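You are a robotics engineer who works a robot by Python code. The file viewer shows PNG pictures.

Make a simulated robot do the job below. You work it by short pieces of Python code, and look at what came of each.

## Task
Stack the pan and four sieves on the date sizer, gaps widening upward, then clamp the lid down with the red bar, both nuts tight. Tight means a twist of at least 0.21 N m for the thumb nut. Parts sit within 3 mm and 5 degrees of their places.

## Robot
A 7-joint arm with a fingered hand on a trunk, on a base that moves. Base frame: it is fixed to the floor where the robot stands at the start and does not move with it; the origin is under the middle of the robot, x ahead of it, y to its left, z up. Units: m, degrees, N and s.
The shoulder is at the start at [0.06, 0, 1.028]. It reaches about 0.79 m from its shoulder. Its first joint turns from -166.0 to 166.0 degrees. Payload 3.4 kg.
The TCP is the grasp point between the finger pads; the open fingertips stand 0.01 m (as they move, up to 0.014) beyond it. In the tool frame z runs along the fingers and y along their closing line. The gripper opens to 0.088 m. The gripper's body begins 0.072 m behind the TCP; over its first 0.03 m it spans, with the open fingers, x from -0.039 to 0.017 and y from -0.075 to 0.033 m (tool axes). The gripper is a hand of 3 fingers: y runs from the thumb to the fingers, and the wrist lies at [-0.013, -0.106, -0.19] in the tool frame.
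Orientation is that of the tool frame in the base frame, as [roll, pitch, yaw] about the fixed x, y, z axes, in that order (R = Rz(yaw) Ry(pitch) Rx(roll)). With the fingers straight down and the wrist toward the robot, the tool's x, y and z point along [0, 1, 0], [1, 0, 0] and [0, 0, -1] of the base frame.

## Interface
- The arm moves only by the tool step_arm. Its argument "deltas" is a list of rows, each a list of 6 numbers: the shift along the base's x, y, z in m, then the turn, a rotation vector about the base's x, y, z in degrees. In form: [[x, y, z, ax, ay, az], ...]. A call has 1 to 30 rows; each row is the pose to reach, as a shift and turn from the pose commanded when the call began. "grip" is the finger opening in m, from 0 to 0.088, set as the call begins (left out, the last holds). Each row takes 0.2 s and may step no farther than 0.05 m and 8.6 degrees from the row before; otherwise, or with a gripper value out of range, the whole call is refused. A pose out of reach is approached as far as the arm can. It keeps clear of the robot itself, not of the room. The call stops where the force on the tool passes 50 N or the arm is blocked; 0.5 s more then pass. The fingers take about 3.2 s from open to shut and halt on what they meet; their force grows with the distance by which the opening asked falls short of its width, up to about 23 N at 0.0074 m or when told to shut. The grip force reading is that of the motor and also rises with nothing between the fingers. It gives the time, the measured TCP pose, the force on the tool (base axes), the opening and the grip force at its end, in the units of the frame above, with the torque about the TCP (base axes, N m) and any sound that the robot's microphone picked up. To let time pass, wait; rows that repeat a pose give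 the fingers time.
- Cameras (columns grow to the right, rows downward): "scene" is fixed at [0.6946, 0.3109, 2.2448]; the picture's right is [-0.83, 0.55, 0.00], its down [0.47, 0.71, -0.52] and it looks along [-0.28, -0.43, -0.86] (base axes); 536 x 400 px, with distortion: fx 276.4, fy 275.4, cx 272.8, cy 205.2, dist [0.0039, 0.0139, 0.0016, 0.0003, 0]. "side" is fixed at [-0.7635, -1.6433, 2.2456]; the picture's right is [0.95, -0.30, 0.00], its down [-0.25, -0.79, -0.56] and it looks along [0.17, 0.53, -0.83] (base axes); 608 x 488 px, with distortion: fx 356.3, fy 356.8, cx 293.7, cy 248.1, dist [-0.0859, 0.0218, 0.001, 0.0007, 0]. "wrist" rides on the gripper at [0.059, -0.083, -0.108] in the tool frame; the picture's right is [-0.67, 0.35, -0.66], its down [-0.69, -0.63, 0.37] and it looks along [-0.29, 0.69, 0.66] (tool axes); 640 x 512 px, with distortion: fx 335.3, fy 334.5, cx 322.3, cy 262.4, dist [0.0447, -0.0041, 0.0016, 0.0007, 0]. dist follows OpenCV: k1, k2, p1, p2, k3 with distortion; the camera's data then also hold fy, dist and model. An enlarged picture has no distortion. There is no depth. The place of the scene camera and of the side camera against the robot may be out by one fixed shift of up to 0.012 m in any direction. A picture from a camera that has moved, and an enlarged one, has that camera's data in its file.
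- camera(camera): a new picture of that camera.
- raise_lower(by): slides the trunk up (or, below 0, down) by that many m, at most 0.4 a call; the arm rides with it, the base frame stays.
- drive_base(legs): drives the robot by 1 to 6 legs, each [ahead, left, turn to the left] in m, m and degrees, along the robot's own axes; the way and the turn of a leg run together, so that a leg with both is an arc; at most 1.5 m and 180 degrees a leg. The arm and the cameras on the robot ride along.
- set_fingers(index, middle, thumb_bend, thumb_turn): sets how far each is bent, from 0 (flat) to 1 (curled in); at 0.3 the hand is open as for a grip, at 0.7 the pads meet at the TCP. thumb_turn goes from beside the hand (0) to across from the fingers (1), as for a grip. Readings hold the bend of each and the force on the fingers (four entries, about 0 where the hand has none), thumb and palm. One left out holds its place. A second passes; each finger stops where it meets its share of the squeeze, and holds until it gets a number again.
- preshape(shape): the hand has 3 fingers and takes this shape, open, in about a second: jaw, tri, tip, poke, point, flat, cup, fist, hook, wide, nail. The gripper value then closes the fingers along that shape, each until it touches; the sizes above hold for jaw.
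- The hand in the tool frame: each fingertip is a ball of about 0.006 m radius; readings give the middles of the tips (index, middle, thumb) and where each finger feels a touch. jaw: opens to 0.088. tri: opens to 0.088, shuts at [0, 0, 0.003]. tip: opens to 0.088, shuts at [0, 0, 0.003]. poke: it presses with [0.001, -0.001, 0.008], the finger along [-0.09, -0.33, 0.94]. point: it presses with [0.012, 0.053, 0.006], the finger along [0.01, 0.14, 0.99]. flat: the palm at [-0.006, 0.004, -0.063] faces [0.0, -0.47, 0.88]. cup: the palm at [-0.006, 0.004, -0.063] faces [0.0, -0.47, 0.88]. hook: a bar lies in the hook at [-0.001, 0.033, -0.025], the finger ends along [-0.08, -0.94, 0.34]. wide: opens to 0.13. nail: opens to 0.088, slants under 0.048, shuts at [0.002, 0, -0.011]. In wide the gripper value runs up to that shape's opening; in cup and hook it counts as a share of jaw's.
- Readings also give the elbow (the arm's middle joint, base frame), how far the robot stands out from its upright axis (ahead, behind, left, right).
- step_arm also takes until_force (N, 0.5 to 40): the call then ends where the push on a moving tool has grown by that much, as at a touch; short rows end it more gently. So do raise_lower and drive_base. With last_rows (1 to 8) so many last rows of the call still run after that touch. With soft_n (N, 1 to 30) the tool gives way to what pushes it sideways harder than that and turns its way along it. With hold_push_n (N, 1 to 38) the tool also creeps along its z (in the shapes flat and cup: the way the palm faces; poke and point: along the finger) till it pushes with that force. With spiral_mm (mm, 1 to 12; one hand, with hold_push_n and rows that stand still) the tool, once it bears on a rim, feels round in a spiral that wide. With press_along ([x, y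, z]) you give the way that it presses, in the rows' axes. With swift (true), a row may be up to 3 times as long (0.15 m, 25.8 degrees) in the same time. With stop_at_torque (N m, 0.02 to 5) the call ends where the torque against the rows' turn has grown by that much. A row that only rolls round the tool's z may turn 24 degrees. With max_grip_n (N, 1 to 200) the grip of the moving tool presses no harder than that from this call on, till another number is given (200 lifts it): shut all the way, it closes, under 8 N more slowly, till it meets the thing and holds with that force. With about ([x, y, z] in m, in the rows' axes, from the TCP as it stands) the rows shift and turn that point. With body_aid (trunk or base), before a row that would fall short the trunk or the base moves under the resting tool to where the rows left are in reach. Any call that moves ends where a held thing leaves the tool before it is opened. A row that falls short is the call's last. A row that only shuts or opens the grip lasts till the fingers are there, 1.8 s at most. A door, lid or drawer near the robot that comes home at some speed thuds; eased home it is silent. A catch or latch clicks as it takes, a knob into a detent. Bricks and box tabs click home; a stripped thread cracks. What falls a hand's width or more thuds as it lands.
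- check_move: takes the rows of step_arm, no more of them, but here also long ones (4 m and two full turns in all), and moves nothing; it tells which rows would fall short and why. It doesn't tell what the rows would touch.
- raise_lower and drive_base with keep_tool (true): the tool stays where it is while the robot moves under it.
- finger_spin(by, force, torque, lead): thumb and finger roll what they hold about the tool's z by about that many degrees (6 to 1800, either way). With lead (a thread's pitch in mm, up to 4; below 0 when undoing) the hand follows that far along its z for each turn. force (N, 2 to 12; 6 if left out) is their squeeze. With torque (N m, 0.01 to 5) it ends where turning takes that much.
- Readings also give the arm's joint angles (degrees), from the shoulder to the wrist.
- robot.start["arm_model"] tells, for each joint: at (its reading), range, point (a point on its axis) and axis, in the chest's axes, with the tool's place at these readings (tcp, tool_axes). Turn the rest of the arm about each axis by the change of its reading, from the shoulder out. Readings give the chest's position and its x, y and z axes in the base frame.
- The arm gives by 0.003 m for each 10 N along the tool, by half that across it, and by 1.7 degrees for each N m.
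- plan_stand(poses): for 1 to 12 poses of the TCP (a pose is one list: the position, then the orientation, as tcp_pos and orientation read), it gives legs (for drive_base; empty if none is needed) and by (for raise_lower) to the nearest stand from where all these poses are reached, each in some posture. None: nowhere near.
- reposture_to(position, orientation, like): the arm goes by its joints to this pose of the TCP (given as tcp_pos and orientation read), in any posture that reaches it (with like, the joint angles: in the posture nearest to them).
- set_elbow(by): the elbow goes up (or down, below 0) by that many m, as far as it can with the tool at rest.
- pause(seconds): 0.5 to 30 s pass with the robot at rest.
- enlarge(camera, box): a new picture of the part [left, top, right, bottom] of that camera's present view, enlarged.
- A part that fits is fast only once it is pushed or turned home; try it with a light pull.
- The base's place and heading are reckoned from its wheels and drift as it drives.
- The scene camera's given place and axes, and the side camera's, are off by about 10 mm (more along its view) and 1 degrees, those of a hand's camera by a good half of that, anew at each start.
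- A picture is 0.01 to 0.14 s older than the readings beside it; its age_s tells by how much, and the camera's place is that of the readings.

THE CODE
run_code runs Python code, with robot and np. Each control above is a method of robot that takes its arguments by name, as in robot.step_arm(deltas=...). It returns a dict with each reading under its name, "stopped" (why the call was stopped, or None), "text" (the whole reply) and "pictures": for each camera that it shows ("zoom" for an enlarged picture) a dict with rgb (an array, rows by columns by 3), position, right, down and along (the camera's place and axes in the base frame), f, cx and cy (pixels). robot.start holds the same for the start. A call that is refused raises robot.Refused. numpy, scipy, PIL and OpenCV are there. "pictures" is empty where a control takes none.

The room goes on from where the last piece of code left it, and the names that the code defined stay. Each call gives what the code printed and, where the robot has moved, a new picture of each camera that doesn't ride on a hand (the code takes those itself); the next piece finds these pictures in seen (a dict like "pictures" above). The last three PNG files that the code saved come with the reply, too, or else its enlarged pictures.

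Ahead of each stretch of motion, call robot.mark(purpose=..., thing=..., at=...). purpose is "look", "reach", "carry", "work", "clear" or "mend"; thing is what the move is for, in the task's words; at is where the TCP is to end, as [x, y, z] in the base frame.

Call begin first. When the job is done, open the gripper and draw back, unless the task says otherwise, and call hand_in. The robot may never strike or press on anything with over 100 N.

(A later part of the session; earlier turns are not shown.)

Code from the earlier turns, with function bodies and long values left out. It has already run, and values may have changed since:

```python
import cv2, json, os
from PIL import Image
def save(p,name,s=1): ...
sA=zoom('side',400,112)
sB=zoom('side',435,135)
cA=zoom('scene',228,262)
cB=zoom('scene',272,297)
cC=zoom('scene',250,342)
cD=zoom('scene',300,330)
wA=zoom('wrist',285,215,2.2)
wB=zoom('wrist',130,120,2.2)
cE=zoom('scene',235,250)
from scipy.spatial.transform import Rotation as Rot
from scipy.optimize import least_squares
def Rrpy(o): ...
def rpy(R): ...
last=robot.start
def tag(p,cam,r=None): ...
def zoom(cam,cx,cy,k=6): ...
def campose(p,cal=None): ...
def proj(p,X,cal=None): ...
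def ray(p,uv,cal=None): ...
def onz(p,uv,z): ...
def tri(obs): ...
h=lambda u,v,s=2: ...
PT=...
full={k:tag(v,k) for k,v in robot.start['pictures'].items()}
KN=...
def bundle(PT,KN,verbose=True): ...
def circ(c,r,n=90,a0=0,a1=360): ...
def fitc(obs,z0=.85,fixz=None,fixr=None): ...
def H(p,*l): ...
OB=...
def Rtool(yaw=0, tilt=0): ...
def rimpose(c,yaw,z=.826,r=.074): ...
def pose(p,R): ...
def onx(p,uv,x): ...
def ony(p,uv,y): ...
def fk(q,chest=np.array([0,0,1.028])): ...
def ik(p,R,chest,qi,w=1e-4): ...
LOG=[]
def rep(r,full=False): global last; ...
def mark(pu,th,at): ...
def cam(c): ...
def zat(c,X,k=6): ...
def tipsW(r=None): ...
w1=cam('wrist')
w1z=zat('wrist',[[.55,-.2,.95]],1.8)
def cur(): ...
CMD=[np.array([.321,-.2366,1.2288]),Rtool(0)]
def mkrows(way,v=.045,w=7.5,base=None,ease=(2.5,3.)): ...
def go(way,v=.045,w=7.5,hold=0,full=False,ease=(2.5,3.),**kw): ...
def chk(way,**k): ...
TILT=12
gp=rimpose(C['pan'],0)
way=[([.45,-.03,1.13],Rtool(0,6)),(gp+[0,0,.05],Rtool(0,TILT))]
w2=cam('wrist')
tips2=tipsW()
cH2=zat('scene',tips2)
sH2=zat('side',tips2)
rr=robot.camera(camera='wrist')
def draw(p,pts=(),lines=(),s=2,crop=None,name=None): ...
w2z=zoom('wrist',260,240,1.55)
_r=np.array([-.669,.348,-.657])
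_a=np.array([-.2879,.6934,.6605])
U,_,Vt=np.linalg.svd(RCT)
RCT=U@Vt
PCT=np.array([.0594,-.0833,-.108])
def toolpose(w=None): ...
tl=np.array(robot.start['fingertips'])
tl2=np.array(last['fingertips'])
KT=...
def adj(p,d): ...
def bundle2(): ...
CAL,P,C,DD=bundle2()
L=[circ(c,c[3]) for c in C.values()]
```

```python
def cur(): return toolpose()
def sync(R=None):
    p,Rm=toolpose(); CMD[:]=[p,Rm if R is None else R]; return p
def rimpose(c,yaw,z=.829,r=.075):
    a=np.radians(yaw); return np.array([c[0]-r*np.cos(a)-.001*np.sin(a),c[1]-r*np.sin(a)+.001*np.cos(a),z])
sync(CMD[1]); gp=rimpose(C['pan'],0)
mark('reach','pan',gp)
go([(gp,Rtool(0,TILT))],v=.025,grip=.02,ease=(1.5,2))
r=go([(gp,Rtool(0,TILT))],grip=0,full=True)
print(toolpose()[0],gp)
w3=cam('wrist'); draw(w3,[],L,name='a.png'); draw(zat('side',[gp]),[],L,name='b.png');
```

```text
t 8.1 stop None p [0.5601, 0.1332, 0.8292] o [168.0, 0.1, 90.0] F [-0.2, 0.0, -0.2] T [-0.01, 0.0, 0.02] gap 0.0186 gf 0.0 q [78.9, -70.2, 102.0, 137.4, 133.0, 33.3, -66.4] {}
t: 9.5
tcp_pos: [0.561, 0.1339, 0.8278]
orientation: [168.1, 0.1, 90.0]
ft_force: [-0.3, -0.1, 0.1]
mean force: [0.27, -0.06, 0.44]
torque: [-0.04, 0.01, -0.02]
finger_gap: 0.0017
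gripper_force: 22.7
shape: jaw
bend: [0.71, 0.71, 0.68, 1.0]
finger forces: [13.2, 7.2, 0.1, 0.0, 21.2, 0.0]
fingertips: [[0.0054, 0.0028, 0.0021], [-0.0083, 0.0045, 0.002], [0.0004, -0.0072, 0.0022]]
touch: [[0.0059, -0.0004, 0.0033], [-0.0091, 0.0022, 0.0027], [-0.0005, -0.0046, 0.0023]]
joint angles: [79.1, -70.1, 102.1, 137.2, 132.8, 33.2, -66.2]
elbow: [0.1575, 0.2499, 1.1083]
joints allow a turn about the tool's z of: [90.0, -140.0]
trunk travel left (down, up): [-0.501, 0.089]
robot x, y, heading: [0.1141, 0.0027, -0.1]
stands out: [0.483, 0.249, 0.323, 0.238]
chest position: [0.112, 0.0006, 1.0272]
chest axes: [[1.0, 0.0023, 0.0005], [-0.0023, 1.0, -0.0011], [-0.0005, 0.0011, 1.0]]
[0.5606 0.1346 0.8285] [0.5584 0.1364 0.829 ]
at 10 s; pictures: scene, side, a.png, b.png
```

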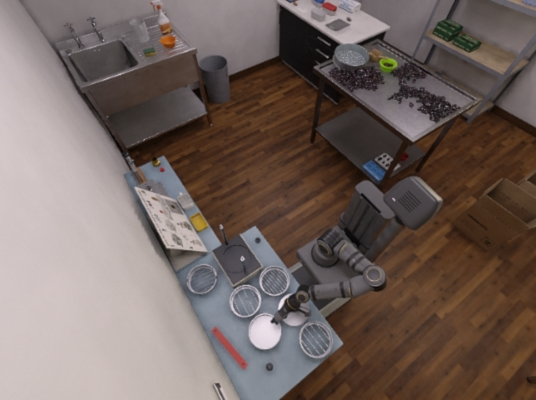

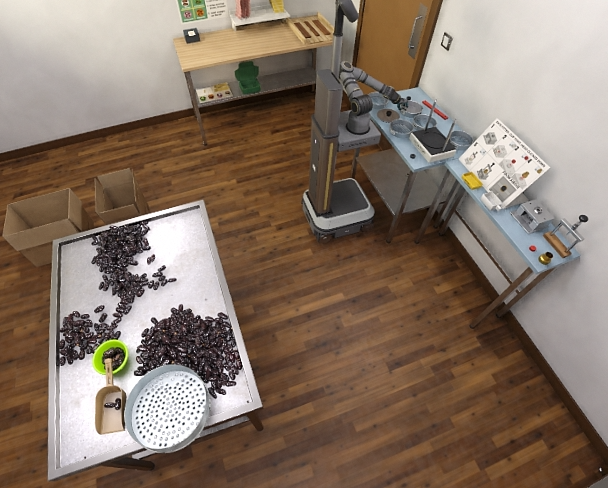

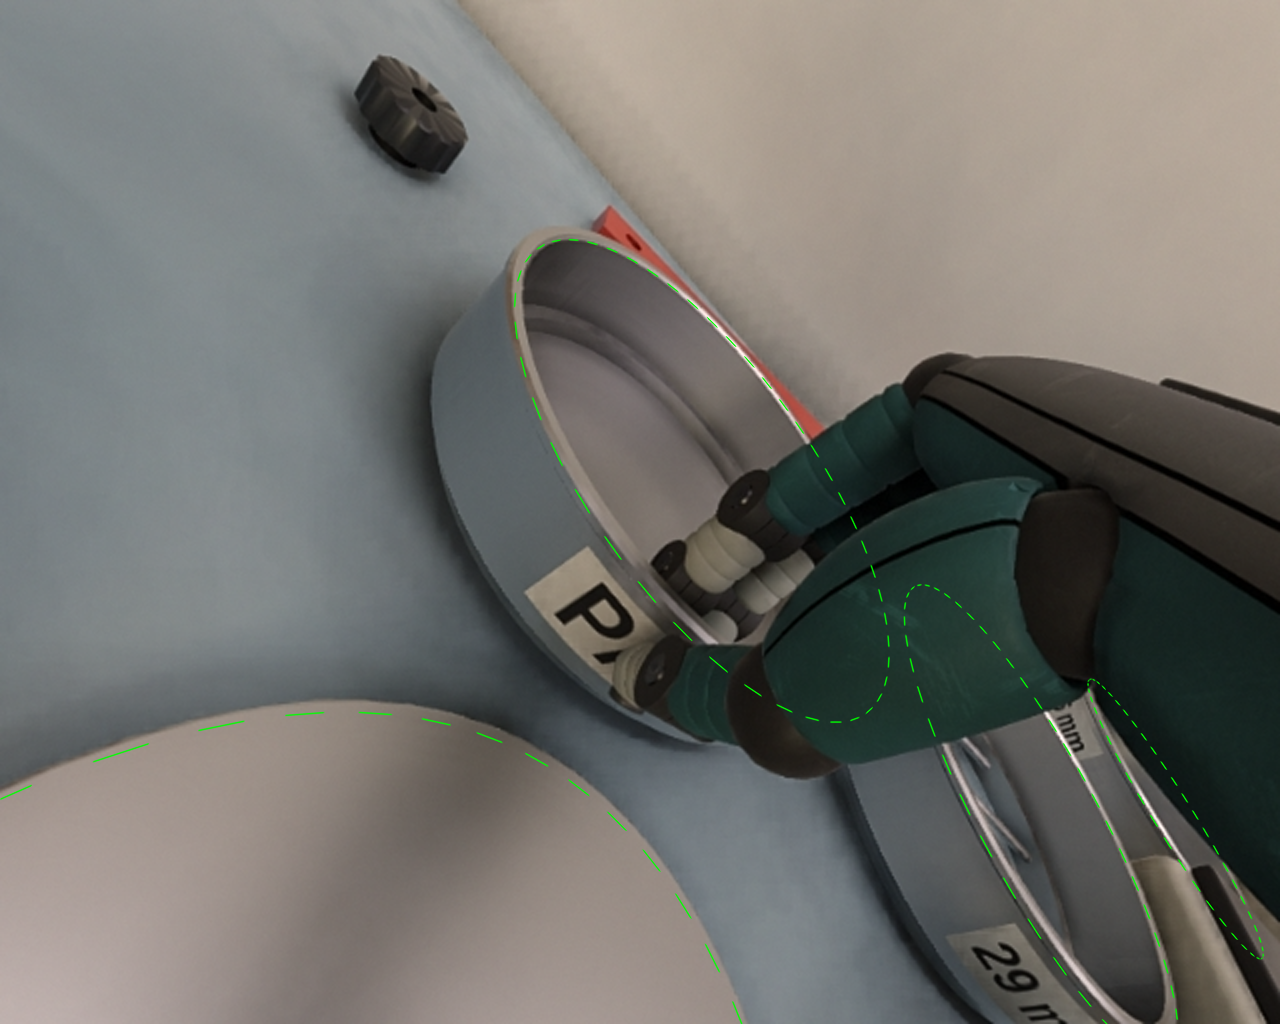

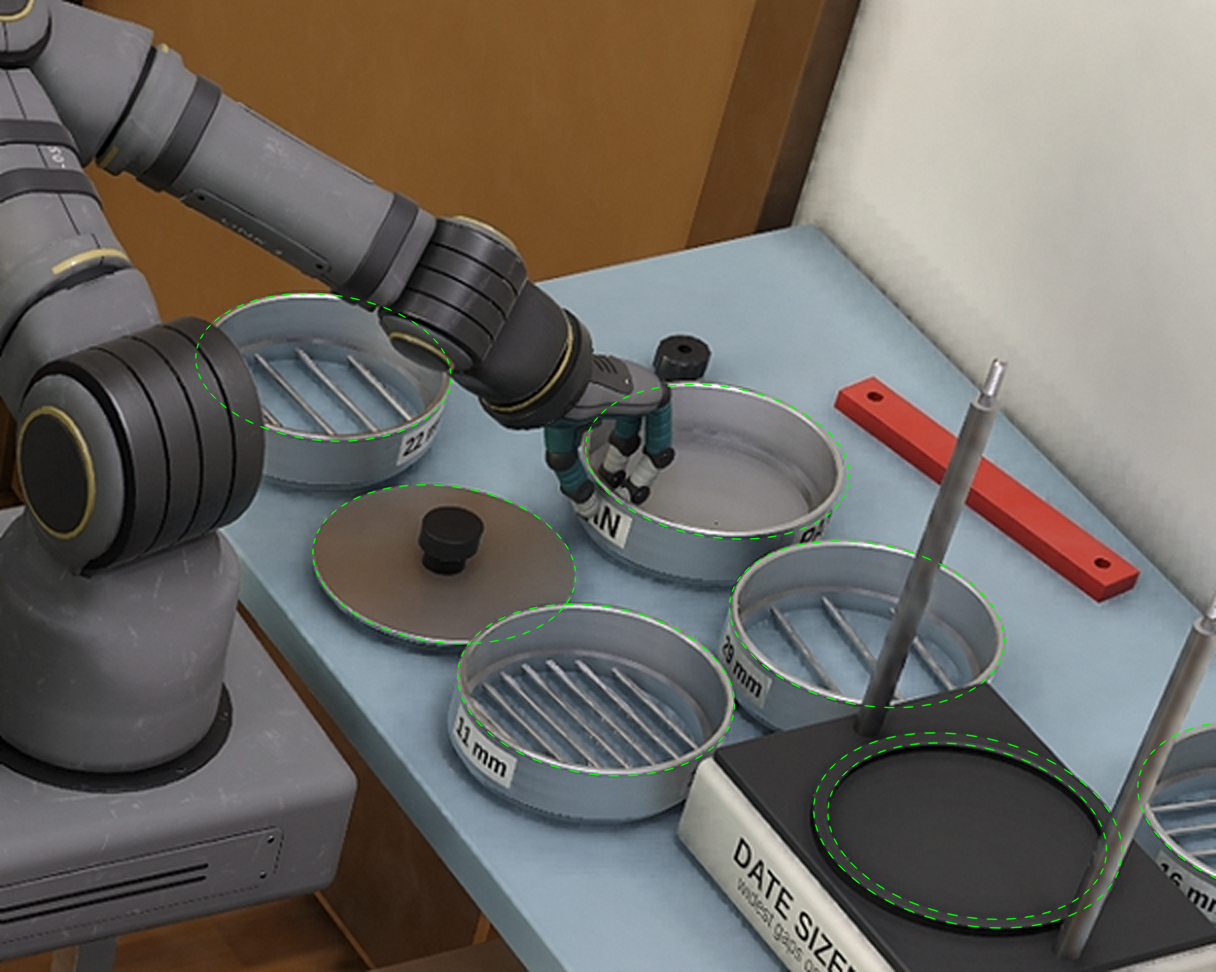

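```python
SEAT=C['seatin'][:2].copy()
mark('carry','pan',rimpose(SEAT,0,.891))
r=go([(gp+[-.002,-.002,.04],Rtool(0,TILT)),(gp+[-.015,-.015,.08],Rtool(0,TILT))],v=.025,full=True)
print(toolpose()[0],CMD[0])
w4=cam('wrist'); draw(w4,[],[],name='a.png'); s4=zat('side',[CMD[0]+[.075,0,0]]); c4=zat('scene',[CMD[0]+[.075,0,0]])
hc=[circ(toolpose()[0]+[.073,0,.01],.0765)]
draw(s4,[],hc,name='b.png'); draw(c4,[],hc,name='c.png');
```

```text
t: 11.3
tcp_pos: [0.5456, 0.1194, 0.9093]
orientation: [168.2, 0.0, 90.0]
ft_force: [-0.1, 0.7, -1.5]
torque: [-0.05, 0.14, 0.01]
finger_gap: 0.0
gripper_force: 23.1
shape: jaw
bend: [0.7, 0.7, 0.68, 1.0]
finger forces: [16.2, 9.5, 0.0, 0.0, 24.5, 0.0]
fingertips: [[0.0061, 0.003, 0.004], [-0.011, 0.0059, 0.004], [-0.0007, -0.0073, 0.0019]]
touch: [[0.0049, 0.0009, 0.0025], [-0.0115, 0.0029, 0.002], [-0.0012, -0.0043, 0.0031]]
joint angles: [68.8, -55.8, 83.1, 141.4, 105.7, 29.5, -57.8]
elbow: [0.1284, 0.2111, 1.1786]
joints allow a turn about the tool's z of: [0.0, -170.0]
trunk travel left (down, up): [-0.501, 0.089]
robot x, y, heading: [0.1141, 0.0027, -0.1]
stands out: [0.467, 0.249, 0.288, 0.238]
chest position: [0.1121, 0.0005, 1.0273]
chest axes: [[1.0, 0.0023, 0.0005], [-0.0023, 1.0, -0.0011], [-0.0005, 0.0011, 1.0]]
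[0.5446 0.1186 0.9088] [0.5434 0.1214 0.909 ]
at 11 s; pictures: scene, side, a.png, b.png, c.png
```

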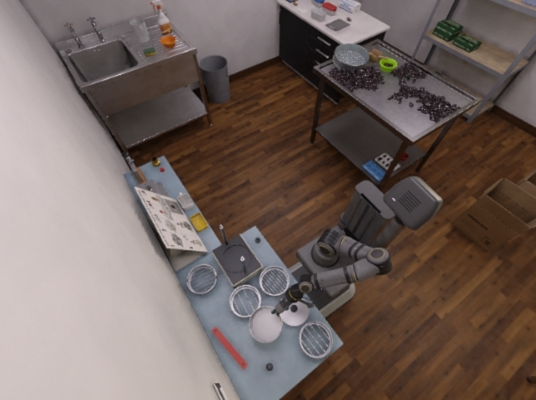

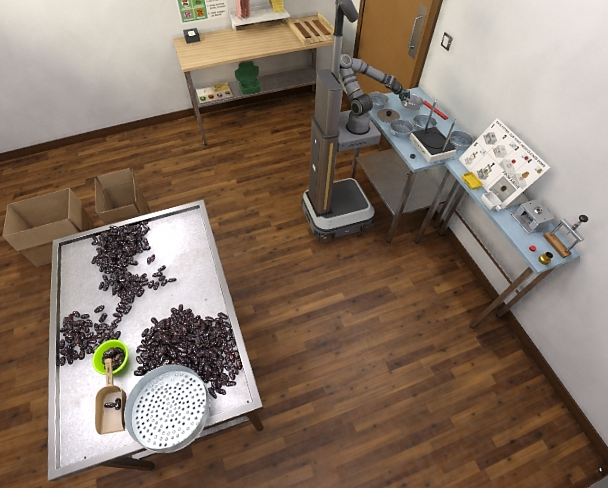

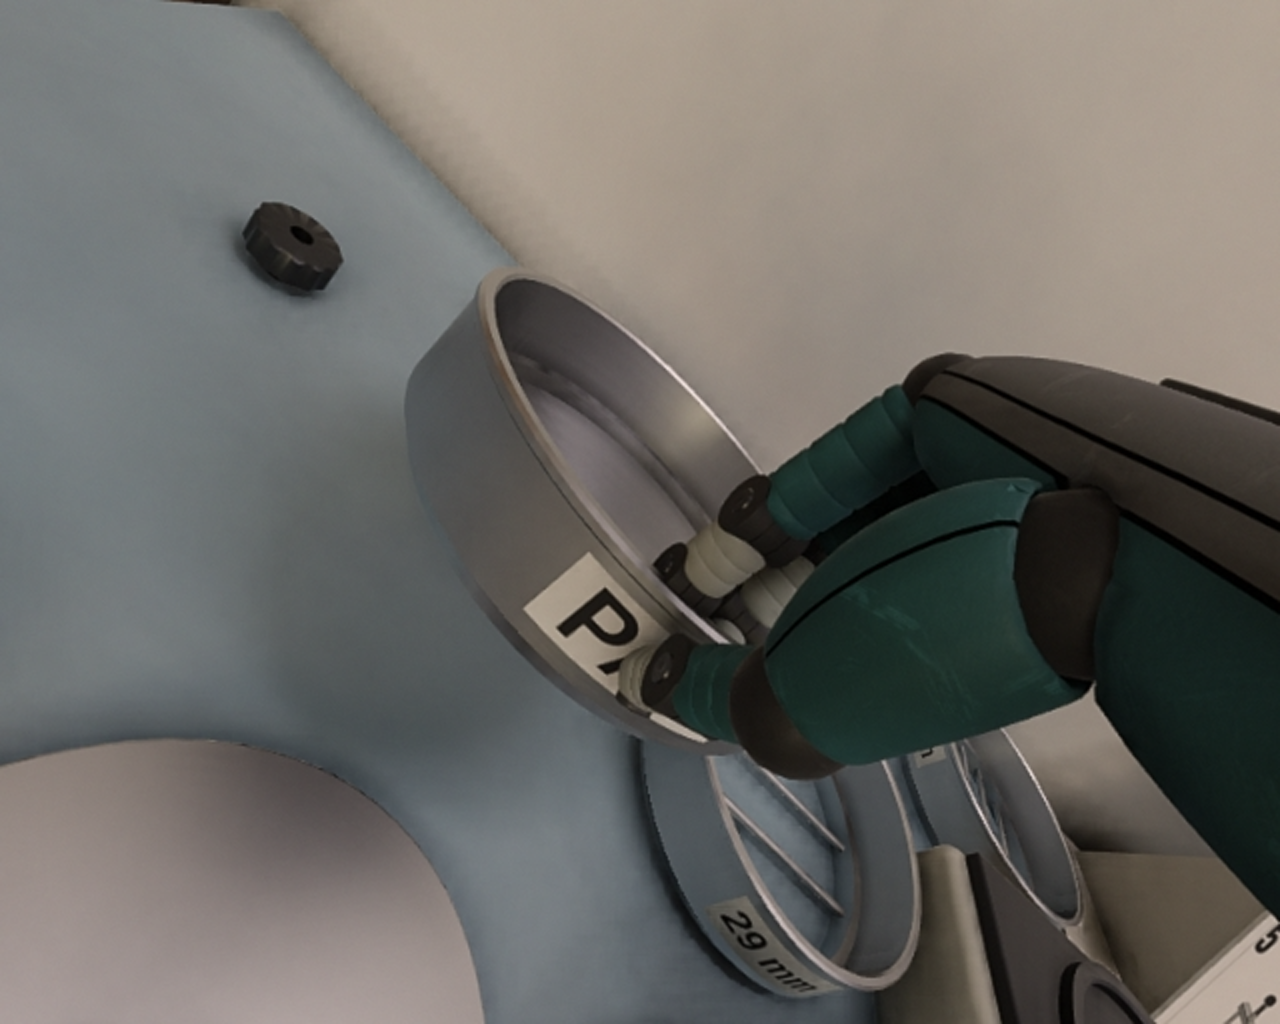

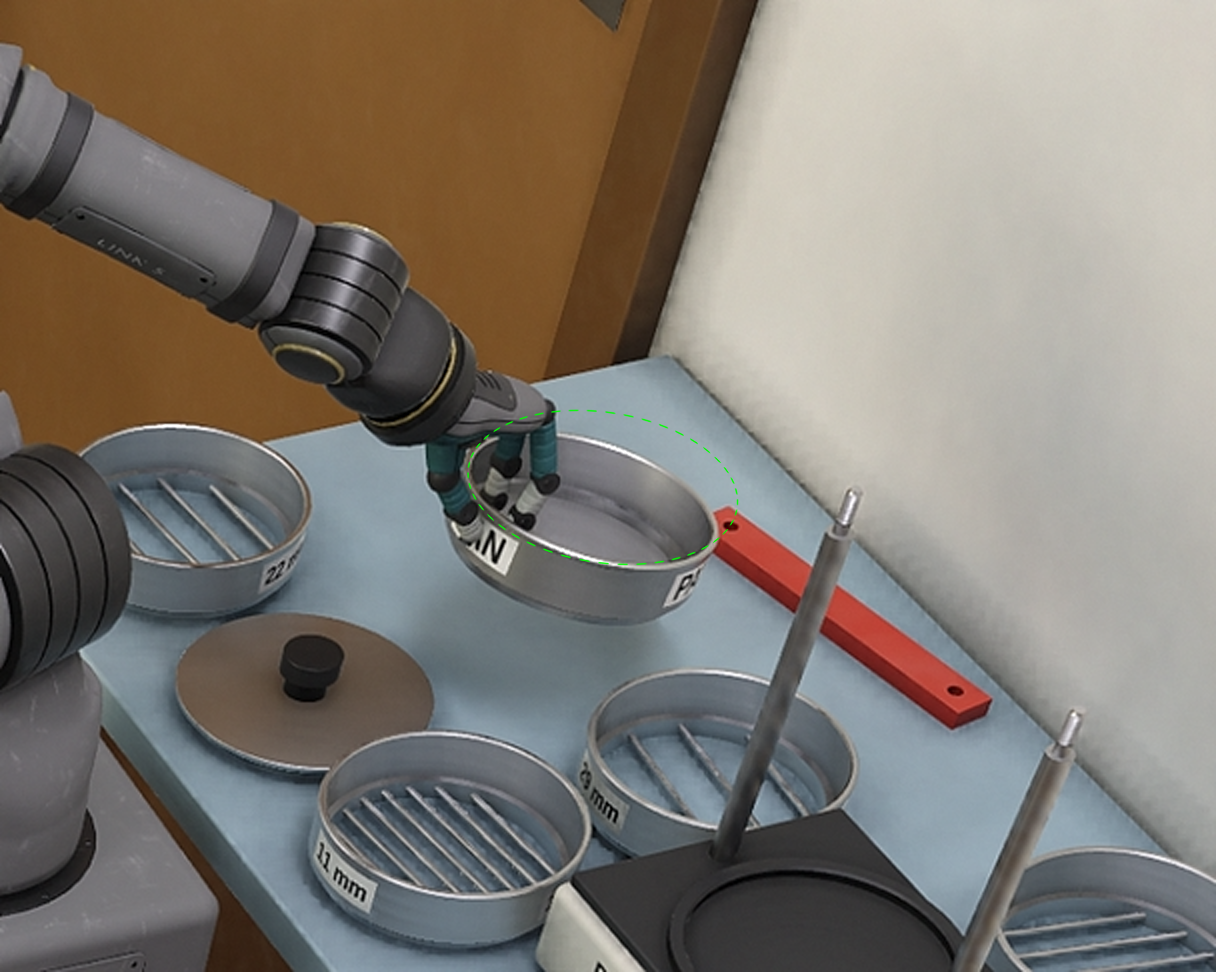

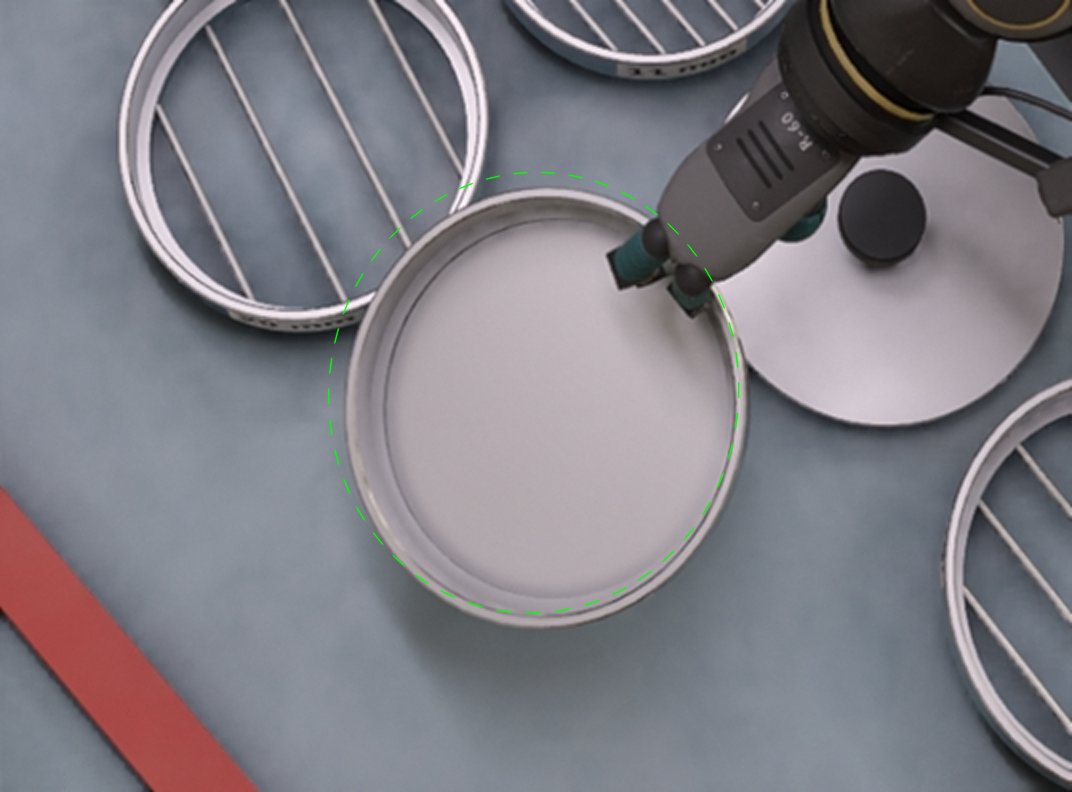

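```python
from scipy.ndimage import gaussian_filter, map_coordinates
from scipy.optimize import minimize
def ringpts(x,r,dz=0,n=120):
    a=np.linspace(0,2*np.pi,n+1); Rm=Rot.from_rotvec([x[3],x[4],0],degrees=True).as_matrix()
    return x[:3]+np.c_[r*np.cos(a),r*np.sin(a),np.full(n+1,dz)]@Rm.T
def grads(p,s):
    key='g%.2f'%s
    if key not in p:
        g=p['rgb'].astype(float); g=.6*g[...,0]+.3*g[...,1]+.1*g[...,2]
        p[key]=(gaussian_filter(g,s,order=(0,1))*s,gaussian_filter(g,s,order=(1,0))*s)
    return p[key]
def escore(p,X,s,cap=14):
    u=proj(p,X); t=np.diff(u,axis=0); t/=np.linalg.norm(t,axis=1)[:,None]+1e-9; m=(u[1:]+u[:-1])/2
    gx,gy=grads(p,s); c=[m[:,1],m[:,0]]
    g=map_coordinates(gx,c,order=1)*t[:,1]-map_coordinates(gy,c,order=1)*t[:,0]
    return np.tanh(np.abs(g)/cap).mean()
RO,RI=.0764,.0722
def fitring(pics,starts,free=(0,1,2,3,4),radii=(RO,RI),sig=(3,1.5,.8)):
    sc=np.array([.002,.002,.002,1.5,1.5]); free=list(free); out=[]
    for x0 in starts:
        x=np.array(x0,float)
        for s in sig:
            def f(d):
                y=x.copy(); y[free]+=d*sc[free]
                return -np.mean([escore(p,ringpts(y,r_),s) for p in pics for r_ in radii])
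            m=minimize(f,np.zeros(len(free)),method='Nelder-Mead',options=dict(initial_simplex=np.vstack([np.zeros(len(free)),np.eye(len(free))*s/2]),xatol=.02,fatol=1e-4))
            x[free]+=m.x*sc[free]
        out.append((m.fun,x))
    out.sort(key=lambda o:o[0]); return out[0][1],-out[0][0]
def heldguess(rel):
    t,Rt=toolpose(); Ro=Rt@Rtool(0,rel).T; n=Ro[:,2]; ax=np.cross([0,0,1],n)
    return np.r_[t+Ro@[.074,0,.01],np.degrees(np.arcsin(np.clip(ax[:2],-1,1)))]
def inhand(x):
    t,Rt=toolpose(); n=Rot.from_rotvec([x[3],x[4],0],degrees=True).apply([0,0,1])
    c,nt=(x[:3]-t)@Rt,n@Rt; print('in hand',c,'rel tilt',round(np.degrees(np.arctan2(nt[1],-nt[2])),2),'roll',round(np.degrees(np.arcsin(nt[0])),2)); return c,nt
def show2(pics,lines,X,name,half=300,pts=(),s=2):
    ims=[]
    for p in pics:
        im=draw(p,pts,lines,s=s); u=(proj(p,X)[0]*s).astype(int); im=cv2.copyMakeBorder(im,half,half,half,half,cv2.BORDER_CONSTANT)
        ims.append(im[u[1]:u[1]+2*half,u[0]:u[0]+2*half])
    Image.fromarray(np.hstack(ims)).save(name)
import time; t0=time.time()
x,sc_=fitring([s4,c4],[heldguess(a) for a in (18,23,28)]); print(x,sc_,time.time()-t0); ch,nh=inhand(x)
print('check s11',fitring([sA,cB],[np.r_[C['s11'][:3],0,0]]),C['s11'])
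print('check pan',fitring([sA,cC],[np.r_[C['pan'][:3],0,0]]),C['pan'])
print('check seat',fitring([sB,cE],[np.r_[C['seatin'][:3],0,0]],radii=(.0723,.0799),sig=(1.5,.8)),C['seatin'])
show2([s4,c4,w4],[ringpts(x,RO)],x[:3],'a.png')
```

```text
[ 0.6163  0.1232  0.908  -1.8297  9.7134] 0.7014963854216933 3.6030795574188232
in hand [0.0046 0.07   0.0154] rel tilt 21.52 roll 1.76
check s11 (array([ 0.4654, -0.0358,  0.839 , -0.2378,  0.0459]), np.float64(0.8387990507066453)) [ 0.4654 -0.0354  0.8386  0.0765]
check pan (array([0.6337, 0.135 , 0.8391, 1.4369, 1.0482]), np.float64(0.7566738683022067)) [0.6334 0.1354 0.8386 0.0765]
check seat (array([ 0.5721, -0.2364,  0.8676, -0.4094,  0.1806]), np.float64(0.45301667938889495)) [ 0.5722 -0.2364  0.8676  0.0723]
at 11 s; pictures: a.png
```

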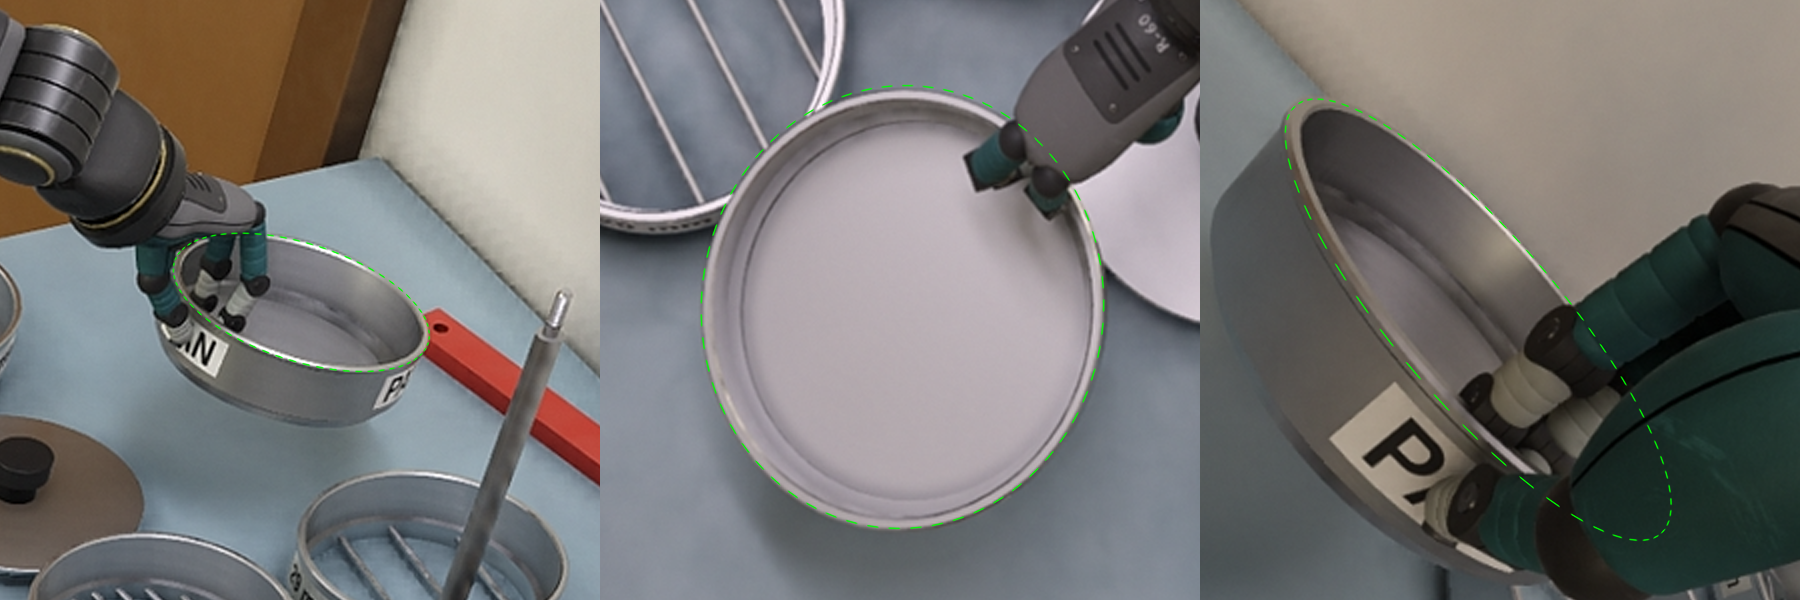

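```python
sets=[('s11',[sA,cB]),('pan',[sA,cC]),('s29',[sB,cB]),('s16',[sB,cA]),('s22',[sA,cD])]
rs=np.arange(.070,.0785,.0005)
for cm in (0,1): print([round(float(np.mean([escore(pp[cm],ringpts(np.r_[C[k][:3],0,0],r_),.8) for k,pp in sets])),2) for r_ in rs])
print(rs)
def fitwrist(w,x,radii=(.0760,.0722)):
    return fitring([w],[x+np.array([0,0,dz,0,0]) for dz in (0,.002)],radii=radii,sig=(2,1.2,.7))
xw,s_=fitwrist(w4,x); print(xw,s_); inhand(xw)
x3,s_=fitwrist(w3,np.r_[C['pan'][:3],0,0]); print('on table',x3,s_)
x2,s_=fitwrist(w2,np.r_[C['pan'][:3],0,0]); print('on table',x2,s_)
show2([w4],[ringpts(xw,.076),ringpts(xw,.0722),ringpts(xw,.076,-.032),ringpts(xw,.0705,-.040)],xw[:3],'a.png',half=480,s=3)
```

```text
[0.46, 0.6, 0.73, 0.81, 0.83, 0.8, 0.71, 0.56, 0.48, 0.55, 0.66, 0.73, 0.74, 0.72, 0.65, 0.55, 0.41]
[0.29, 0.34, 0.44, 0.51, 0.63, 0.79, 0.87, 0.72, 0.58, 0.63, 0.84, 0.95, 0.94, 0.82, 0.6, 0.35, 0.19]
[0.07   0.0705 0.071  0.0715 0.072  0.0725 0.073  0.0735 0.074  0.0745 0.075  0.0755 0.076  0.0765 0.077  0.0775 0.078 ]
[ 0.6238  0.1247  0.9038 -1.8266  9.755 ] 0.41106277069172115
in hand [0.006  0.0765 0.0211] rel tilt 21.56 roll 1.76
on table [0.6351 0.1389 0.8384 0.9677 0.0746] 0.399433584162886
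on table [ 0.6362  0.1359  0.8381  0.0485 -0.0159] 0.4694871883473134
at 11 s; pictures: a.png
```

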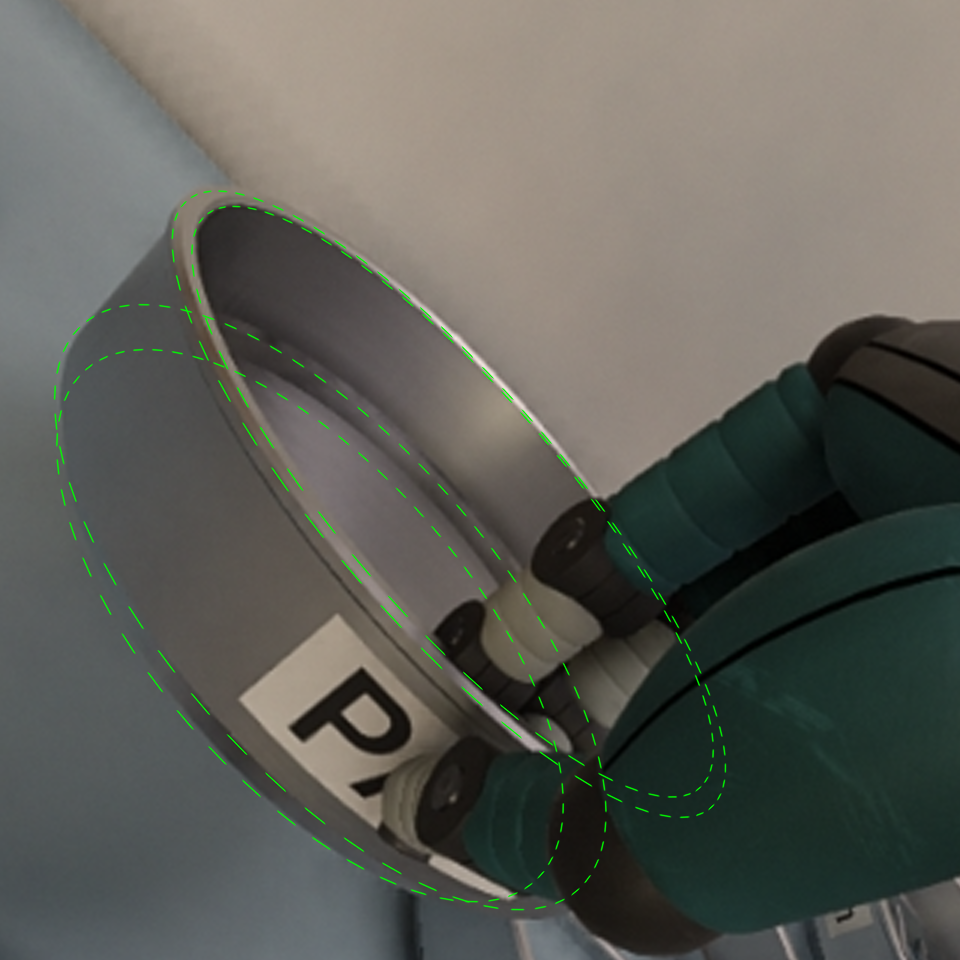

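```python
RAD={'scene':(.0757,.0728),'side':(.076,.072),'wrist':(.0755,.0725)}
def fitring(pics,starts,free=(0,1,2,3,4),radii=None,sig=(3,1.5,.8)):
    sc=np.array([.002,.002,.002,1.5,1.5]); free=list(free); out=[]
    for x0 in starts:
        x=np.array(x0,float)
        for s in list(sig)+[sig[-1]]:
            def f(d):
                y=x.copy(); y[free]+=d*sc[free]
                return -np.mean([escore(p,ringpts(y,r_),s) for p in pics for r_ in (radii or RAD[p['cam']])])
            m=minimize(f,np.zeros(len(free)),method='Nelder-Mead',options=dict(initial_simplex=np.vstack([np.zeros(len(free)),np.eye(len(free))*s/2]),xatol=.02,fatol=1e-4))
            x[free]+=m.x*sc[free]
        out.append((m.fun,x))
    out.sort(key=lambda o:o[0]); return out[0][1],round(-out[0][0],3)
for k,pp in sets: print(k,fitring(pp,[np.r_[C[k][:3],0,0]]))
x,sc_=fitring([s4,c4],[x]); print(x,sc_); ch,nh=inhand(x)
def level(yaw,nh):
    R=Rtool(yaw,np.degrees(np.arctan2(nh[1],-nh[2]))); n=R@nh; ax=np.cross(n,[0,0,1])
    return Rot.from_rotvec(ax).as_matrix()@R
def held(c,yaw):
    R=level(yaw,nh); return (np.array(c)-R@ch,R)
POSTS=np.vstack([np.c_[np.tile(P[k][:2],(45,1)),np.linspace(.86,1.08,45)] for k in('pLt','pRt')])
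def pathinfo(way,holding=True,**k):
    rows=np.vstack([np.zeros(6),mkrows(way,**k)]); sh=np.array(last['chest position'])+[.061,0,0]; out=[]
    for i in np.arange(0,len(rows)-1+1e-6,.25):
        j=min(int(i),len(rows)-2); d=rows[j]+(rows[j+1]-rows[j])*(i-j)
        p=CMD[0]+d[:3]; R=Rot.from_rotvec(d[3:],degrees=True).as_matrix()@CMD[1]; cl=9
        if holding:
            c=p+R@ch; n=R@nh; v=POSTS-c; hz=v@n; rad=np.linalg.norm(v-np.outer(hz,n),axis=1)
            cl=np.hypot(np.maximum(rad-.076-.007,0),np.maximum(np.maximum(hz,-.04-hz),0)).min()
        hp=p+np.array([[0,0,0],[0,.03,-.04],[0,-.03,-.04],[-.006,0,-.075],[-.013,-.064,-.134],[-.013,-.106,-.19],[.065,-.093,-.118]])@R.T
        hc=(np.linalg.norm(hp[:,None]-POSTS[None],axis=2).min(1)-np.array([.03,.02,.015,.04,.05,.06,.025])-.007).min()
        out.append(np.r_[p,cl,hc,np.linalg.norm(hp[5]-sh)])
    out=np.array(out); print('tcp | load-post, hand-post, wrist-shoulder'); print(np.round(out[::4],3)); print('min',out[:,3:].min(0)); chk(way,**k)
way=[([.535,.085,1.02],Rtool(0,18)),held([.60,-.02,1.145],0),held([.582,-.14,1.172],0),held([SEAT[0],SEAT[1]+.008,1.145],0),held([*SEAT,1.09],0),held([*SEAT,.922],0)]
pathinfo(way)
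```

```text
s11 (array([ 0.4656, -0.0355,  0.8396, -0.2356,  1.1016]), np.float64(0.871))
pan (array([0.6338, 0.1357, 0.8395, 0.8755, 1.1129]), np.float64(0.815))
s29 (array([ 0.6398, -0.0289,  0.8388, -0.3526,  0.0951]), np.float64(0.865))
s16 (array([ 0.7731, -0.2447,  0.8382, -0.1278,  0.2531]), np.float64(0.852))
s22 (array([0.4531, 0.2937, 0.8389, 0.0545, 0.0138]), np.float64(0.83))
[ 0.618   0.1264  0.9059 -1.7145  9.5866] 0.631
in hand [0.0078 0.0713 0.0178] rel tilt 21.4 roll 1.65
tcp | load-post, hand-post, wrist-shoulder
[[ 0.543  0.121  0.909  0.188  0.211  0.256]
 [ 0.542  0.118  0.927  0.185  0.209  0.253]
 [ 0.539  0.109  0.961  0.176  0.201  0.251]
 [ 0.536  0.093  1.003  0.16   0.186  0.254]
 [ 0.534  0.072  1.042  0.139  0.17   0.262]
 [ 0.532  0.045  1.078  0.112  0.152  0.275]
 [ 0.53   0.014  1.11   0.081  0.124  0.292]
 [ 0.527 -0.024  1.134  0.05   0.097  0.31 ]
 [ 0.522 -0.066  1.149  0.038  0.074  0.327]
 [ 0.515 -0.109  1.159  0.048  0.063  0.344]
 [ 0.508 -0.153  1.162  0.052  0.066  0.363]
 [ 0.503 -0.197  1.155  0.045  0.078  0.378]
 [ 0.499 -0.236  1.136  0.026  0.094  0.387]
 [ 0.499 -0.243  1.092  0.013  0.081  0.366]
 [ 0.499 -0.244  1.047  0.014  0.081  0.344]
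 [ 0.499 -0.244  1.002  0.014  0.081  0.326]
 [ 0.499 -0.244  0.957  0.014  0.081  0.313]
 [ 0.499 -0.244  0.927  0.014  0.081  0.308]
 [ 0.499 -0.244  0.912  0.014  0.081  0.306]]
min [0.0101 0.062  0.2513]
18 rows: every row is in reach
fingertips at the last pose, as now bent (base frame): [[0.505, -0.241, 0.91], [0.507, -0.257, 0.911], [0.495, -0.247, 0.908]]
at 11 s; pictures: scene, side
```

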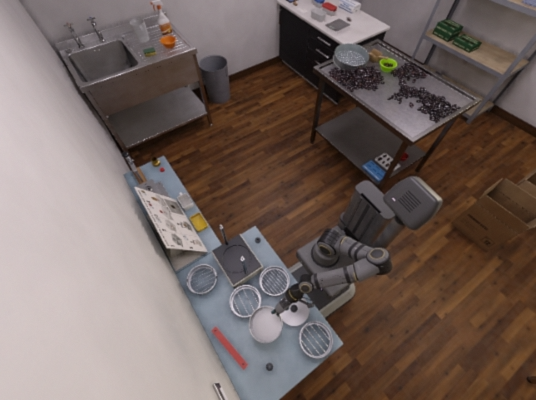

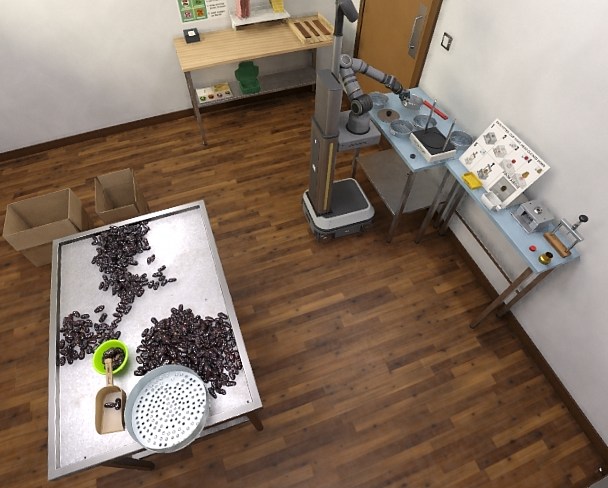

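```python
ch=np.array([.0062,.0707,.0166])
way=[([.535,.085,1.02],Rtool(0,18)),held([.60,-.02,1.145],0),held([.582,-.14,1.17],0),held([*SEAT,1.145],0)]
r=go(way,v=.04); print(r['elbow'],r['fingertips'],r['finger forces']); print(toolpose()[0],CMD[0])
def measure(name='a.png',wide=False):
    t,Rt=toolpose(); c=t+Rt@ch; n=Rt@nh; x0=np.r_[c,np.degrees(np.cross([0,0,1],n)[:2])]
    s_,c_,w_=zat('side',[c]),zat('scene',[c]),cam('wrist')
    st=[x0,x0+[0,.003,0,0,0],x0+[0,-.003,0,0,0],x0+[0,0,-.004,0,3],x0+[0,0,.004,0,-3]]
    x,sc_=fitring([s_,c_],st); print('guess',x0,'fit',x,sc_)
    show2([s_,c_,w_],[ringpts(x,.076)],x[:3],name)
    return x,(s_,c_,w_)
x,pp=measure(); inhand(x); xw,s_=fitring([pp[2]],[x],sig=(2,1.2,.7)); print(xw,s_); inhand(xw); draw(pp[2],list(P.values()),L,name='b.png');
```

```text
t 15.5 stop None p [0.5015, -0.2461, 1.1343] o [158.4, -1.7, 90.2] F [-0.3, 0.3, -2.0] T [-0.02, 0.19, 0.0] gap 0.0 gf 23.2 q [96.0, -10.2, 33.3, 108.1, 65.2, 63.8, -83.1] {}
[0.1931, 0.0189, 1.2896] [[0.0037, 0.0036, 0.0029], [-0.007, 0.0052, 0.0035], [0.001, -0.0073, 0.0015]] [15.5, 8.4, 0.0, 0.0, 24.0, 0.1]
[ 0.4997 -0.2452  1.1335] [ 0.5003 -0.2423  1.1345]
guess [ 0.5715 -0.2391  1.1443  0.1094 -0.2116] fit [ 0.5738 -0.2444  1.1449  3.9753 -0.1377] 0.667
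in hand [0.0009 0.0731 0.0167] rel tilt 21.46 roll -2.22
[ 0.5805 -0.2471  1.1421  4.7042 -0.1934] 0.444
in hand [-0.0019  0.0784  0.0217] rel tilt 21.4 roll -2.94
at 16 s; pictures: scene, side, a.png, b.png
```

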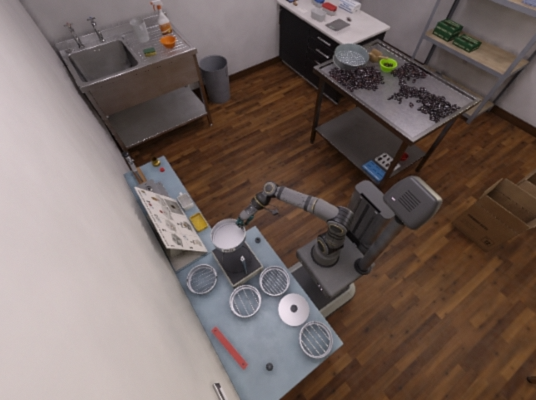

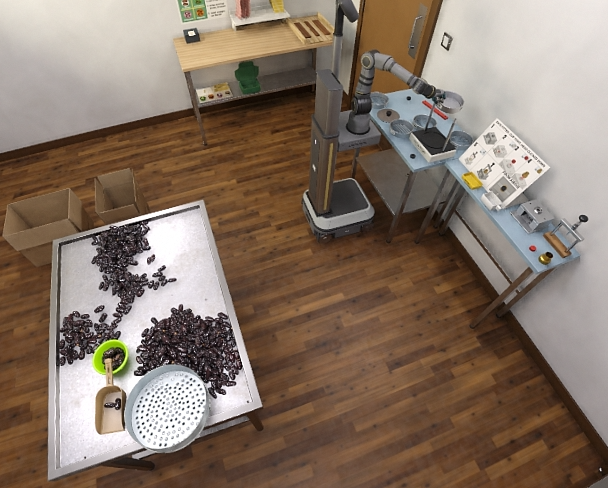

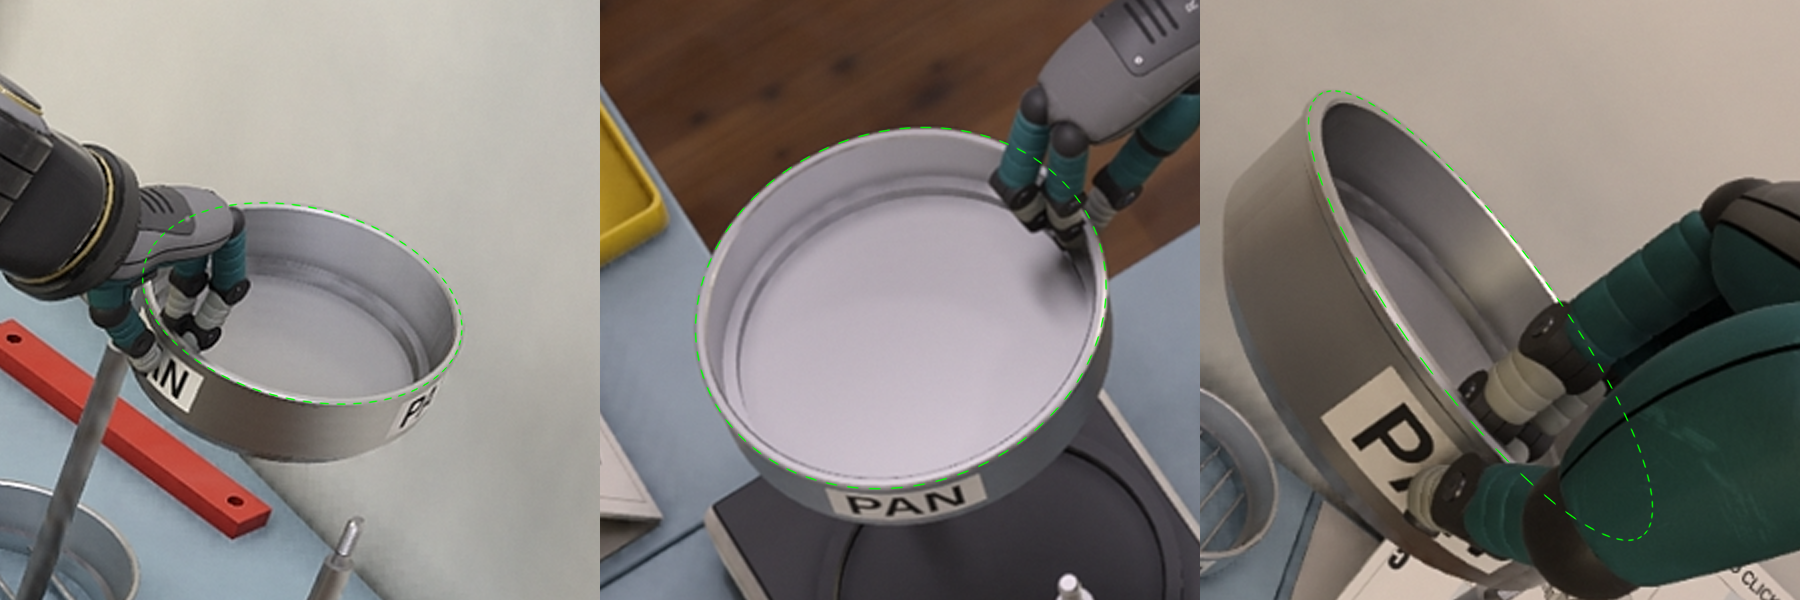

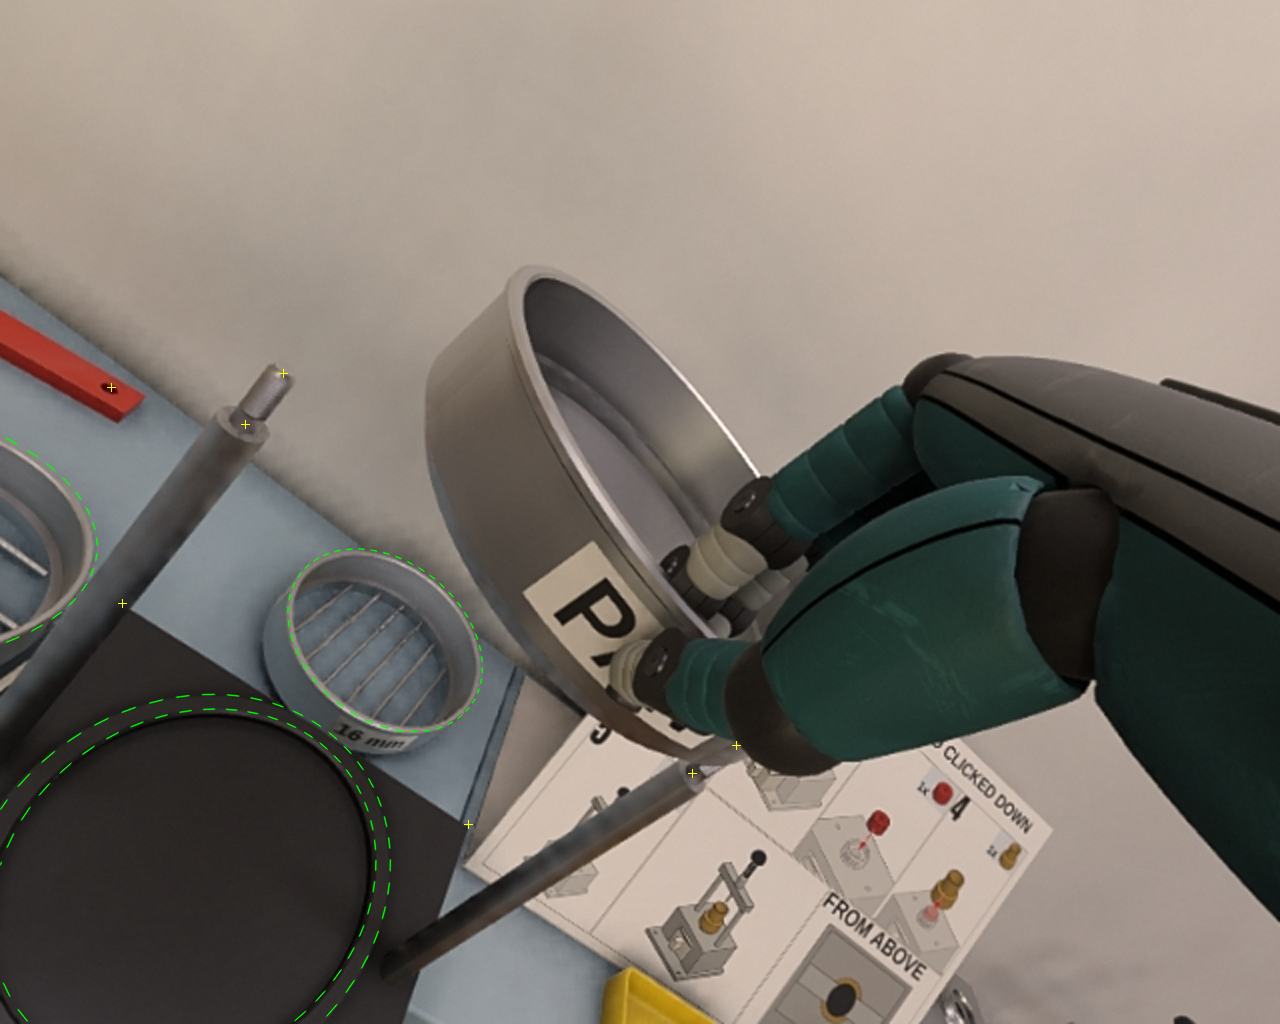

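```python
w5=pp[2]; w5z=zoom('wrist',125,200,5); w5['id']=w5z['id']=3
for i in range(3):
    w=cam('wrist'); xw,s_=fitring([w],[xw],sig=(2,1.2,.7)); print(xw,s_,toolpose(w)[0],np.abs(w['rgb'].astype(float)-w5['rgb']).mean())
x,pp=measure(); inhand(x)
draw(w5z,list(P.values()),name='b.png');
```

```text
[ 0.5814 -0.2443  1.1416  4.3128 -0.5445] 0.46 [ 0.4997 -0.2452  1.1335] 4.079823811848958
[ 0.5825 -0.244   1.1413  4.2075 -0.6355] 0.461 [ 0.4997 -0.2452  1.1335] 0.8514984130859375
[ 0.5858 -0.2438  1.1405  4.0556 -0.8248] 0.466 [ 0.4997 -0.2452  1.1335] 3.0081298828125
guess [ 0.5715 -0.2391  1.1443  0.1094 -0.2116] fit [ 0.5738 -0.2444  1.1449  3.9898 -0.1358] 0.667
in hand [0.0009 0.0731 0.0167] rel tilt 21.46 roll -2.23
at 16 s; pictures: a.png, b.png
```

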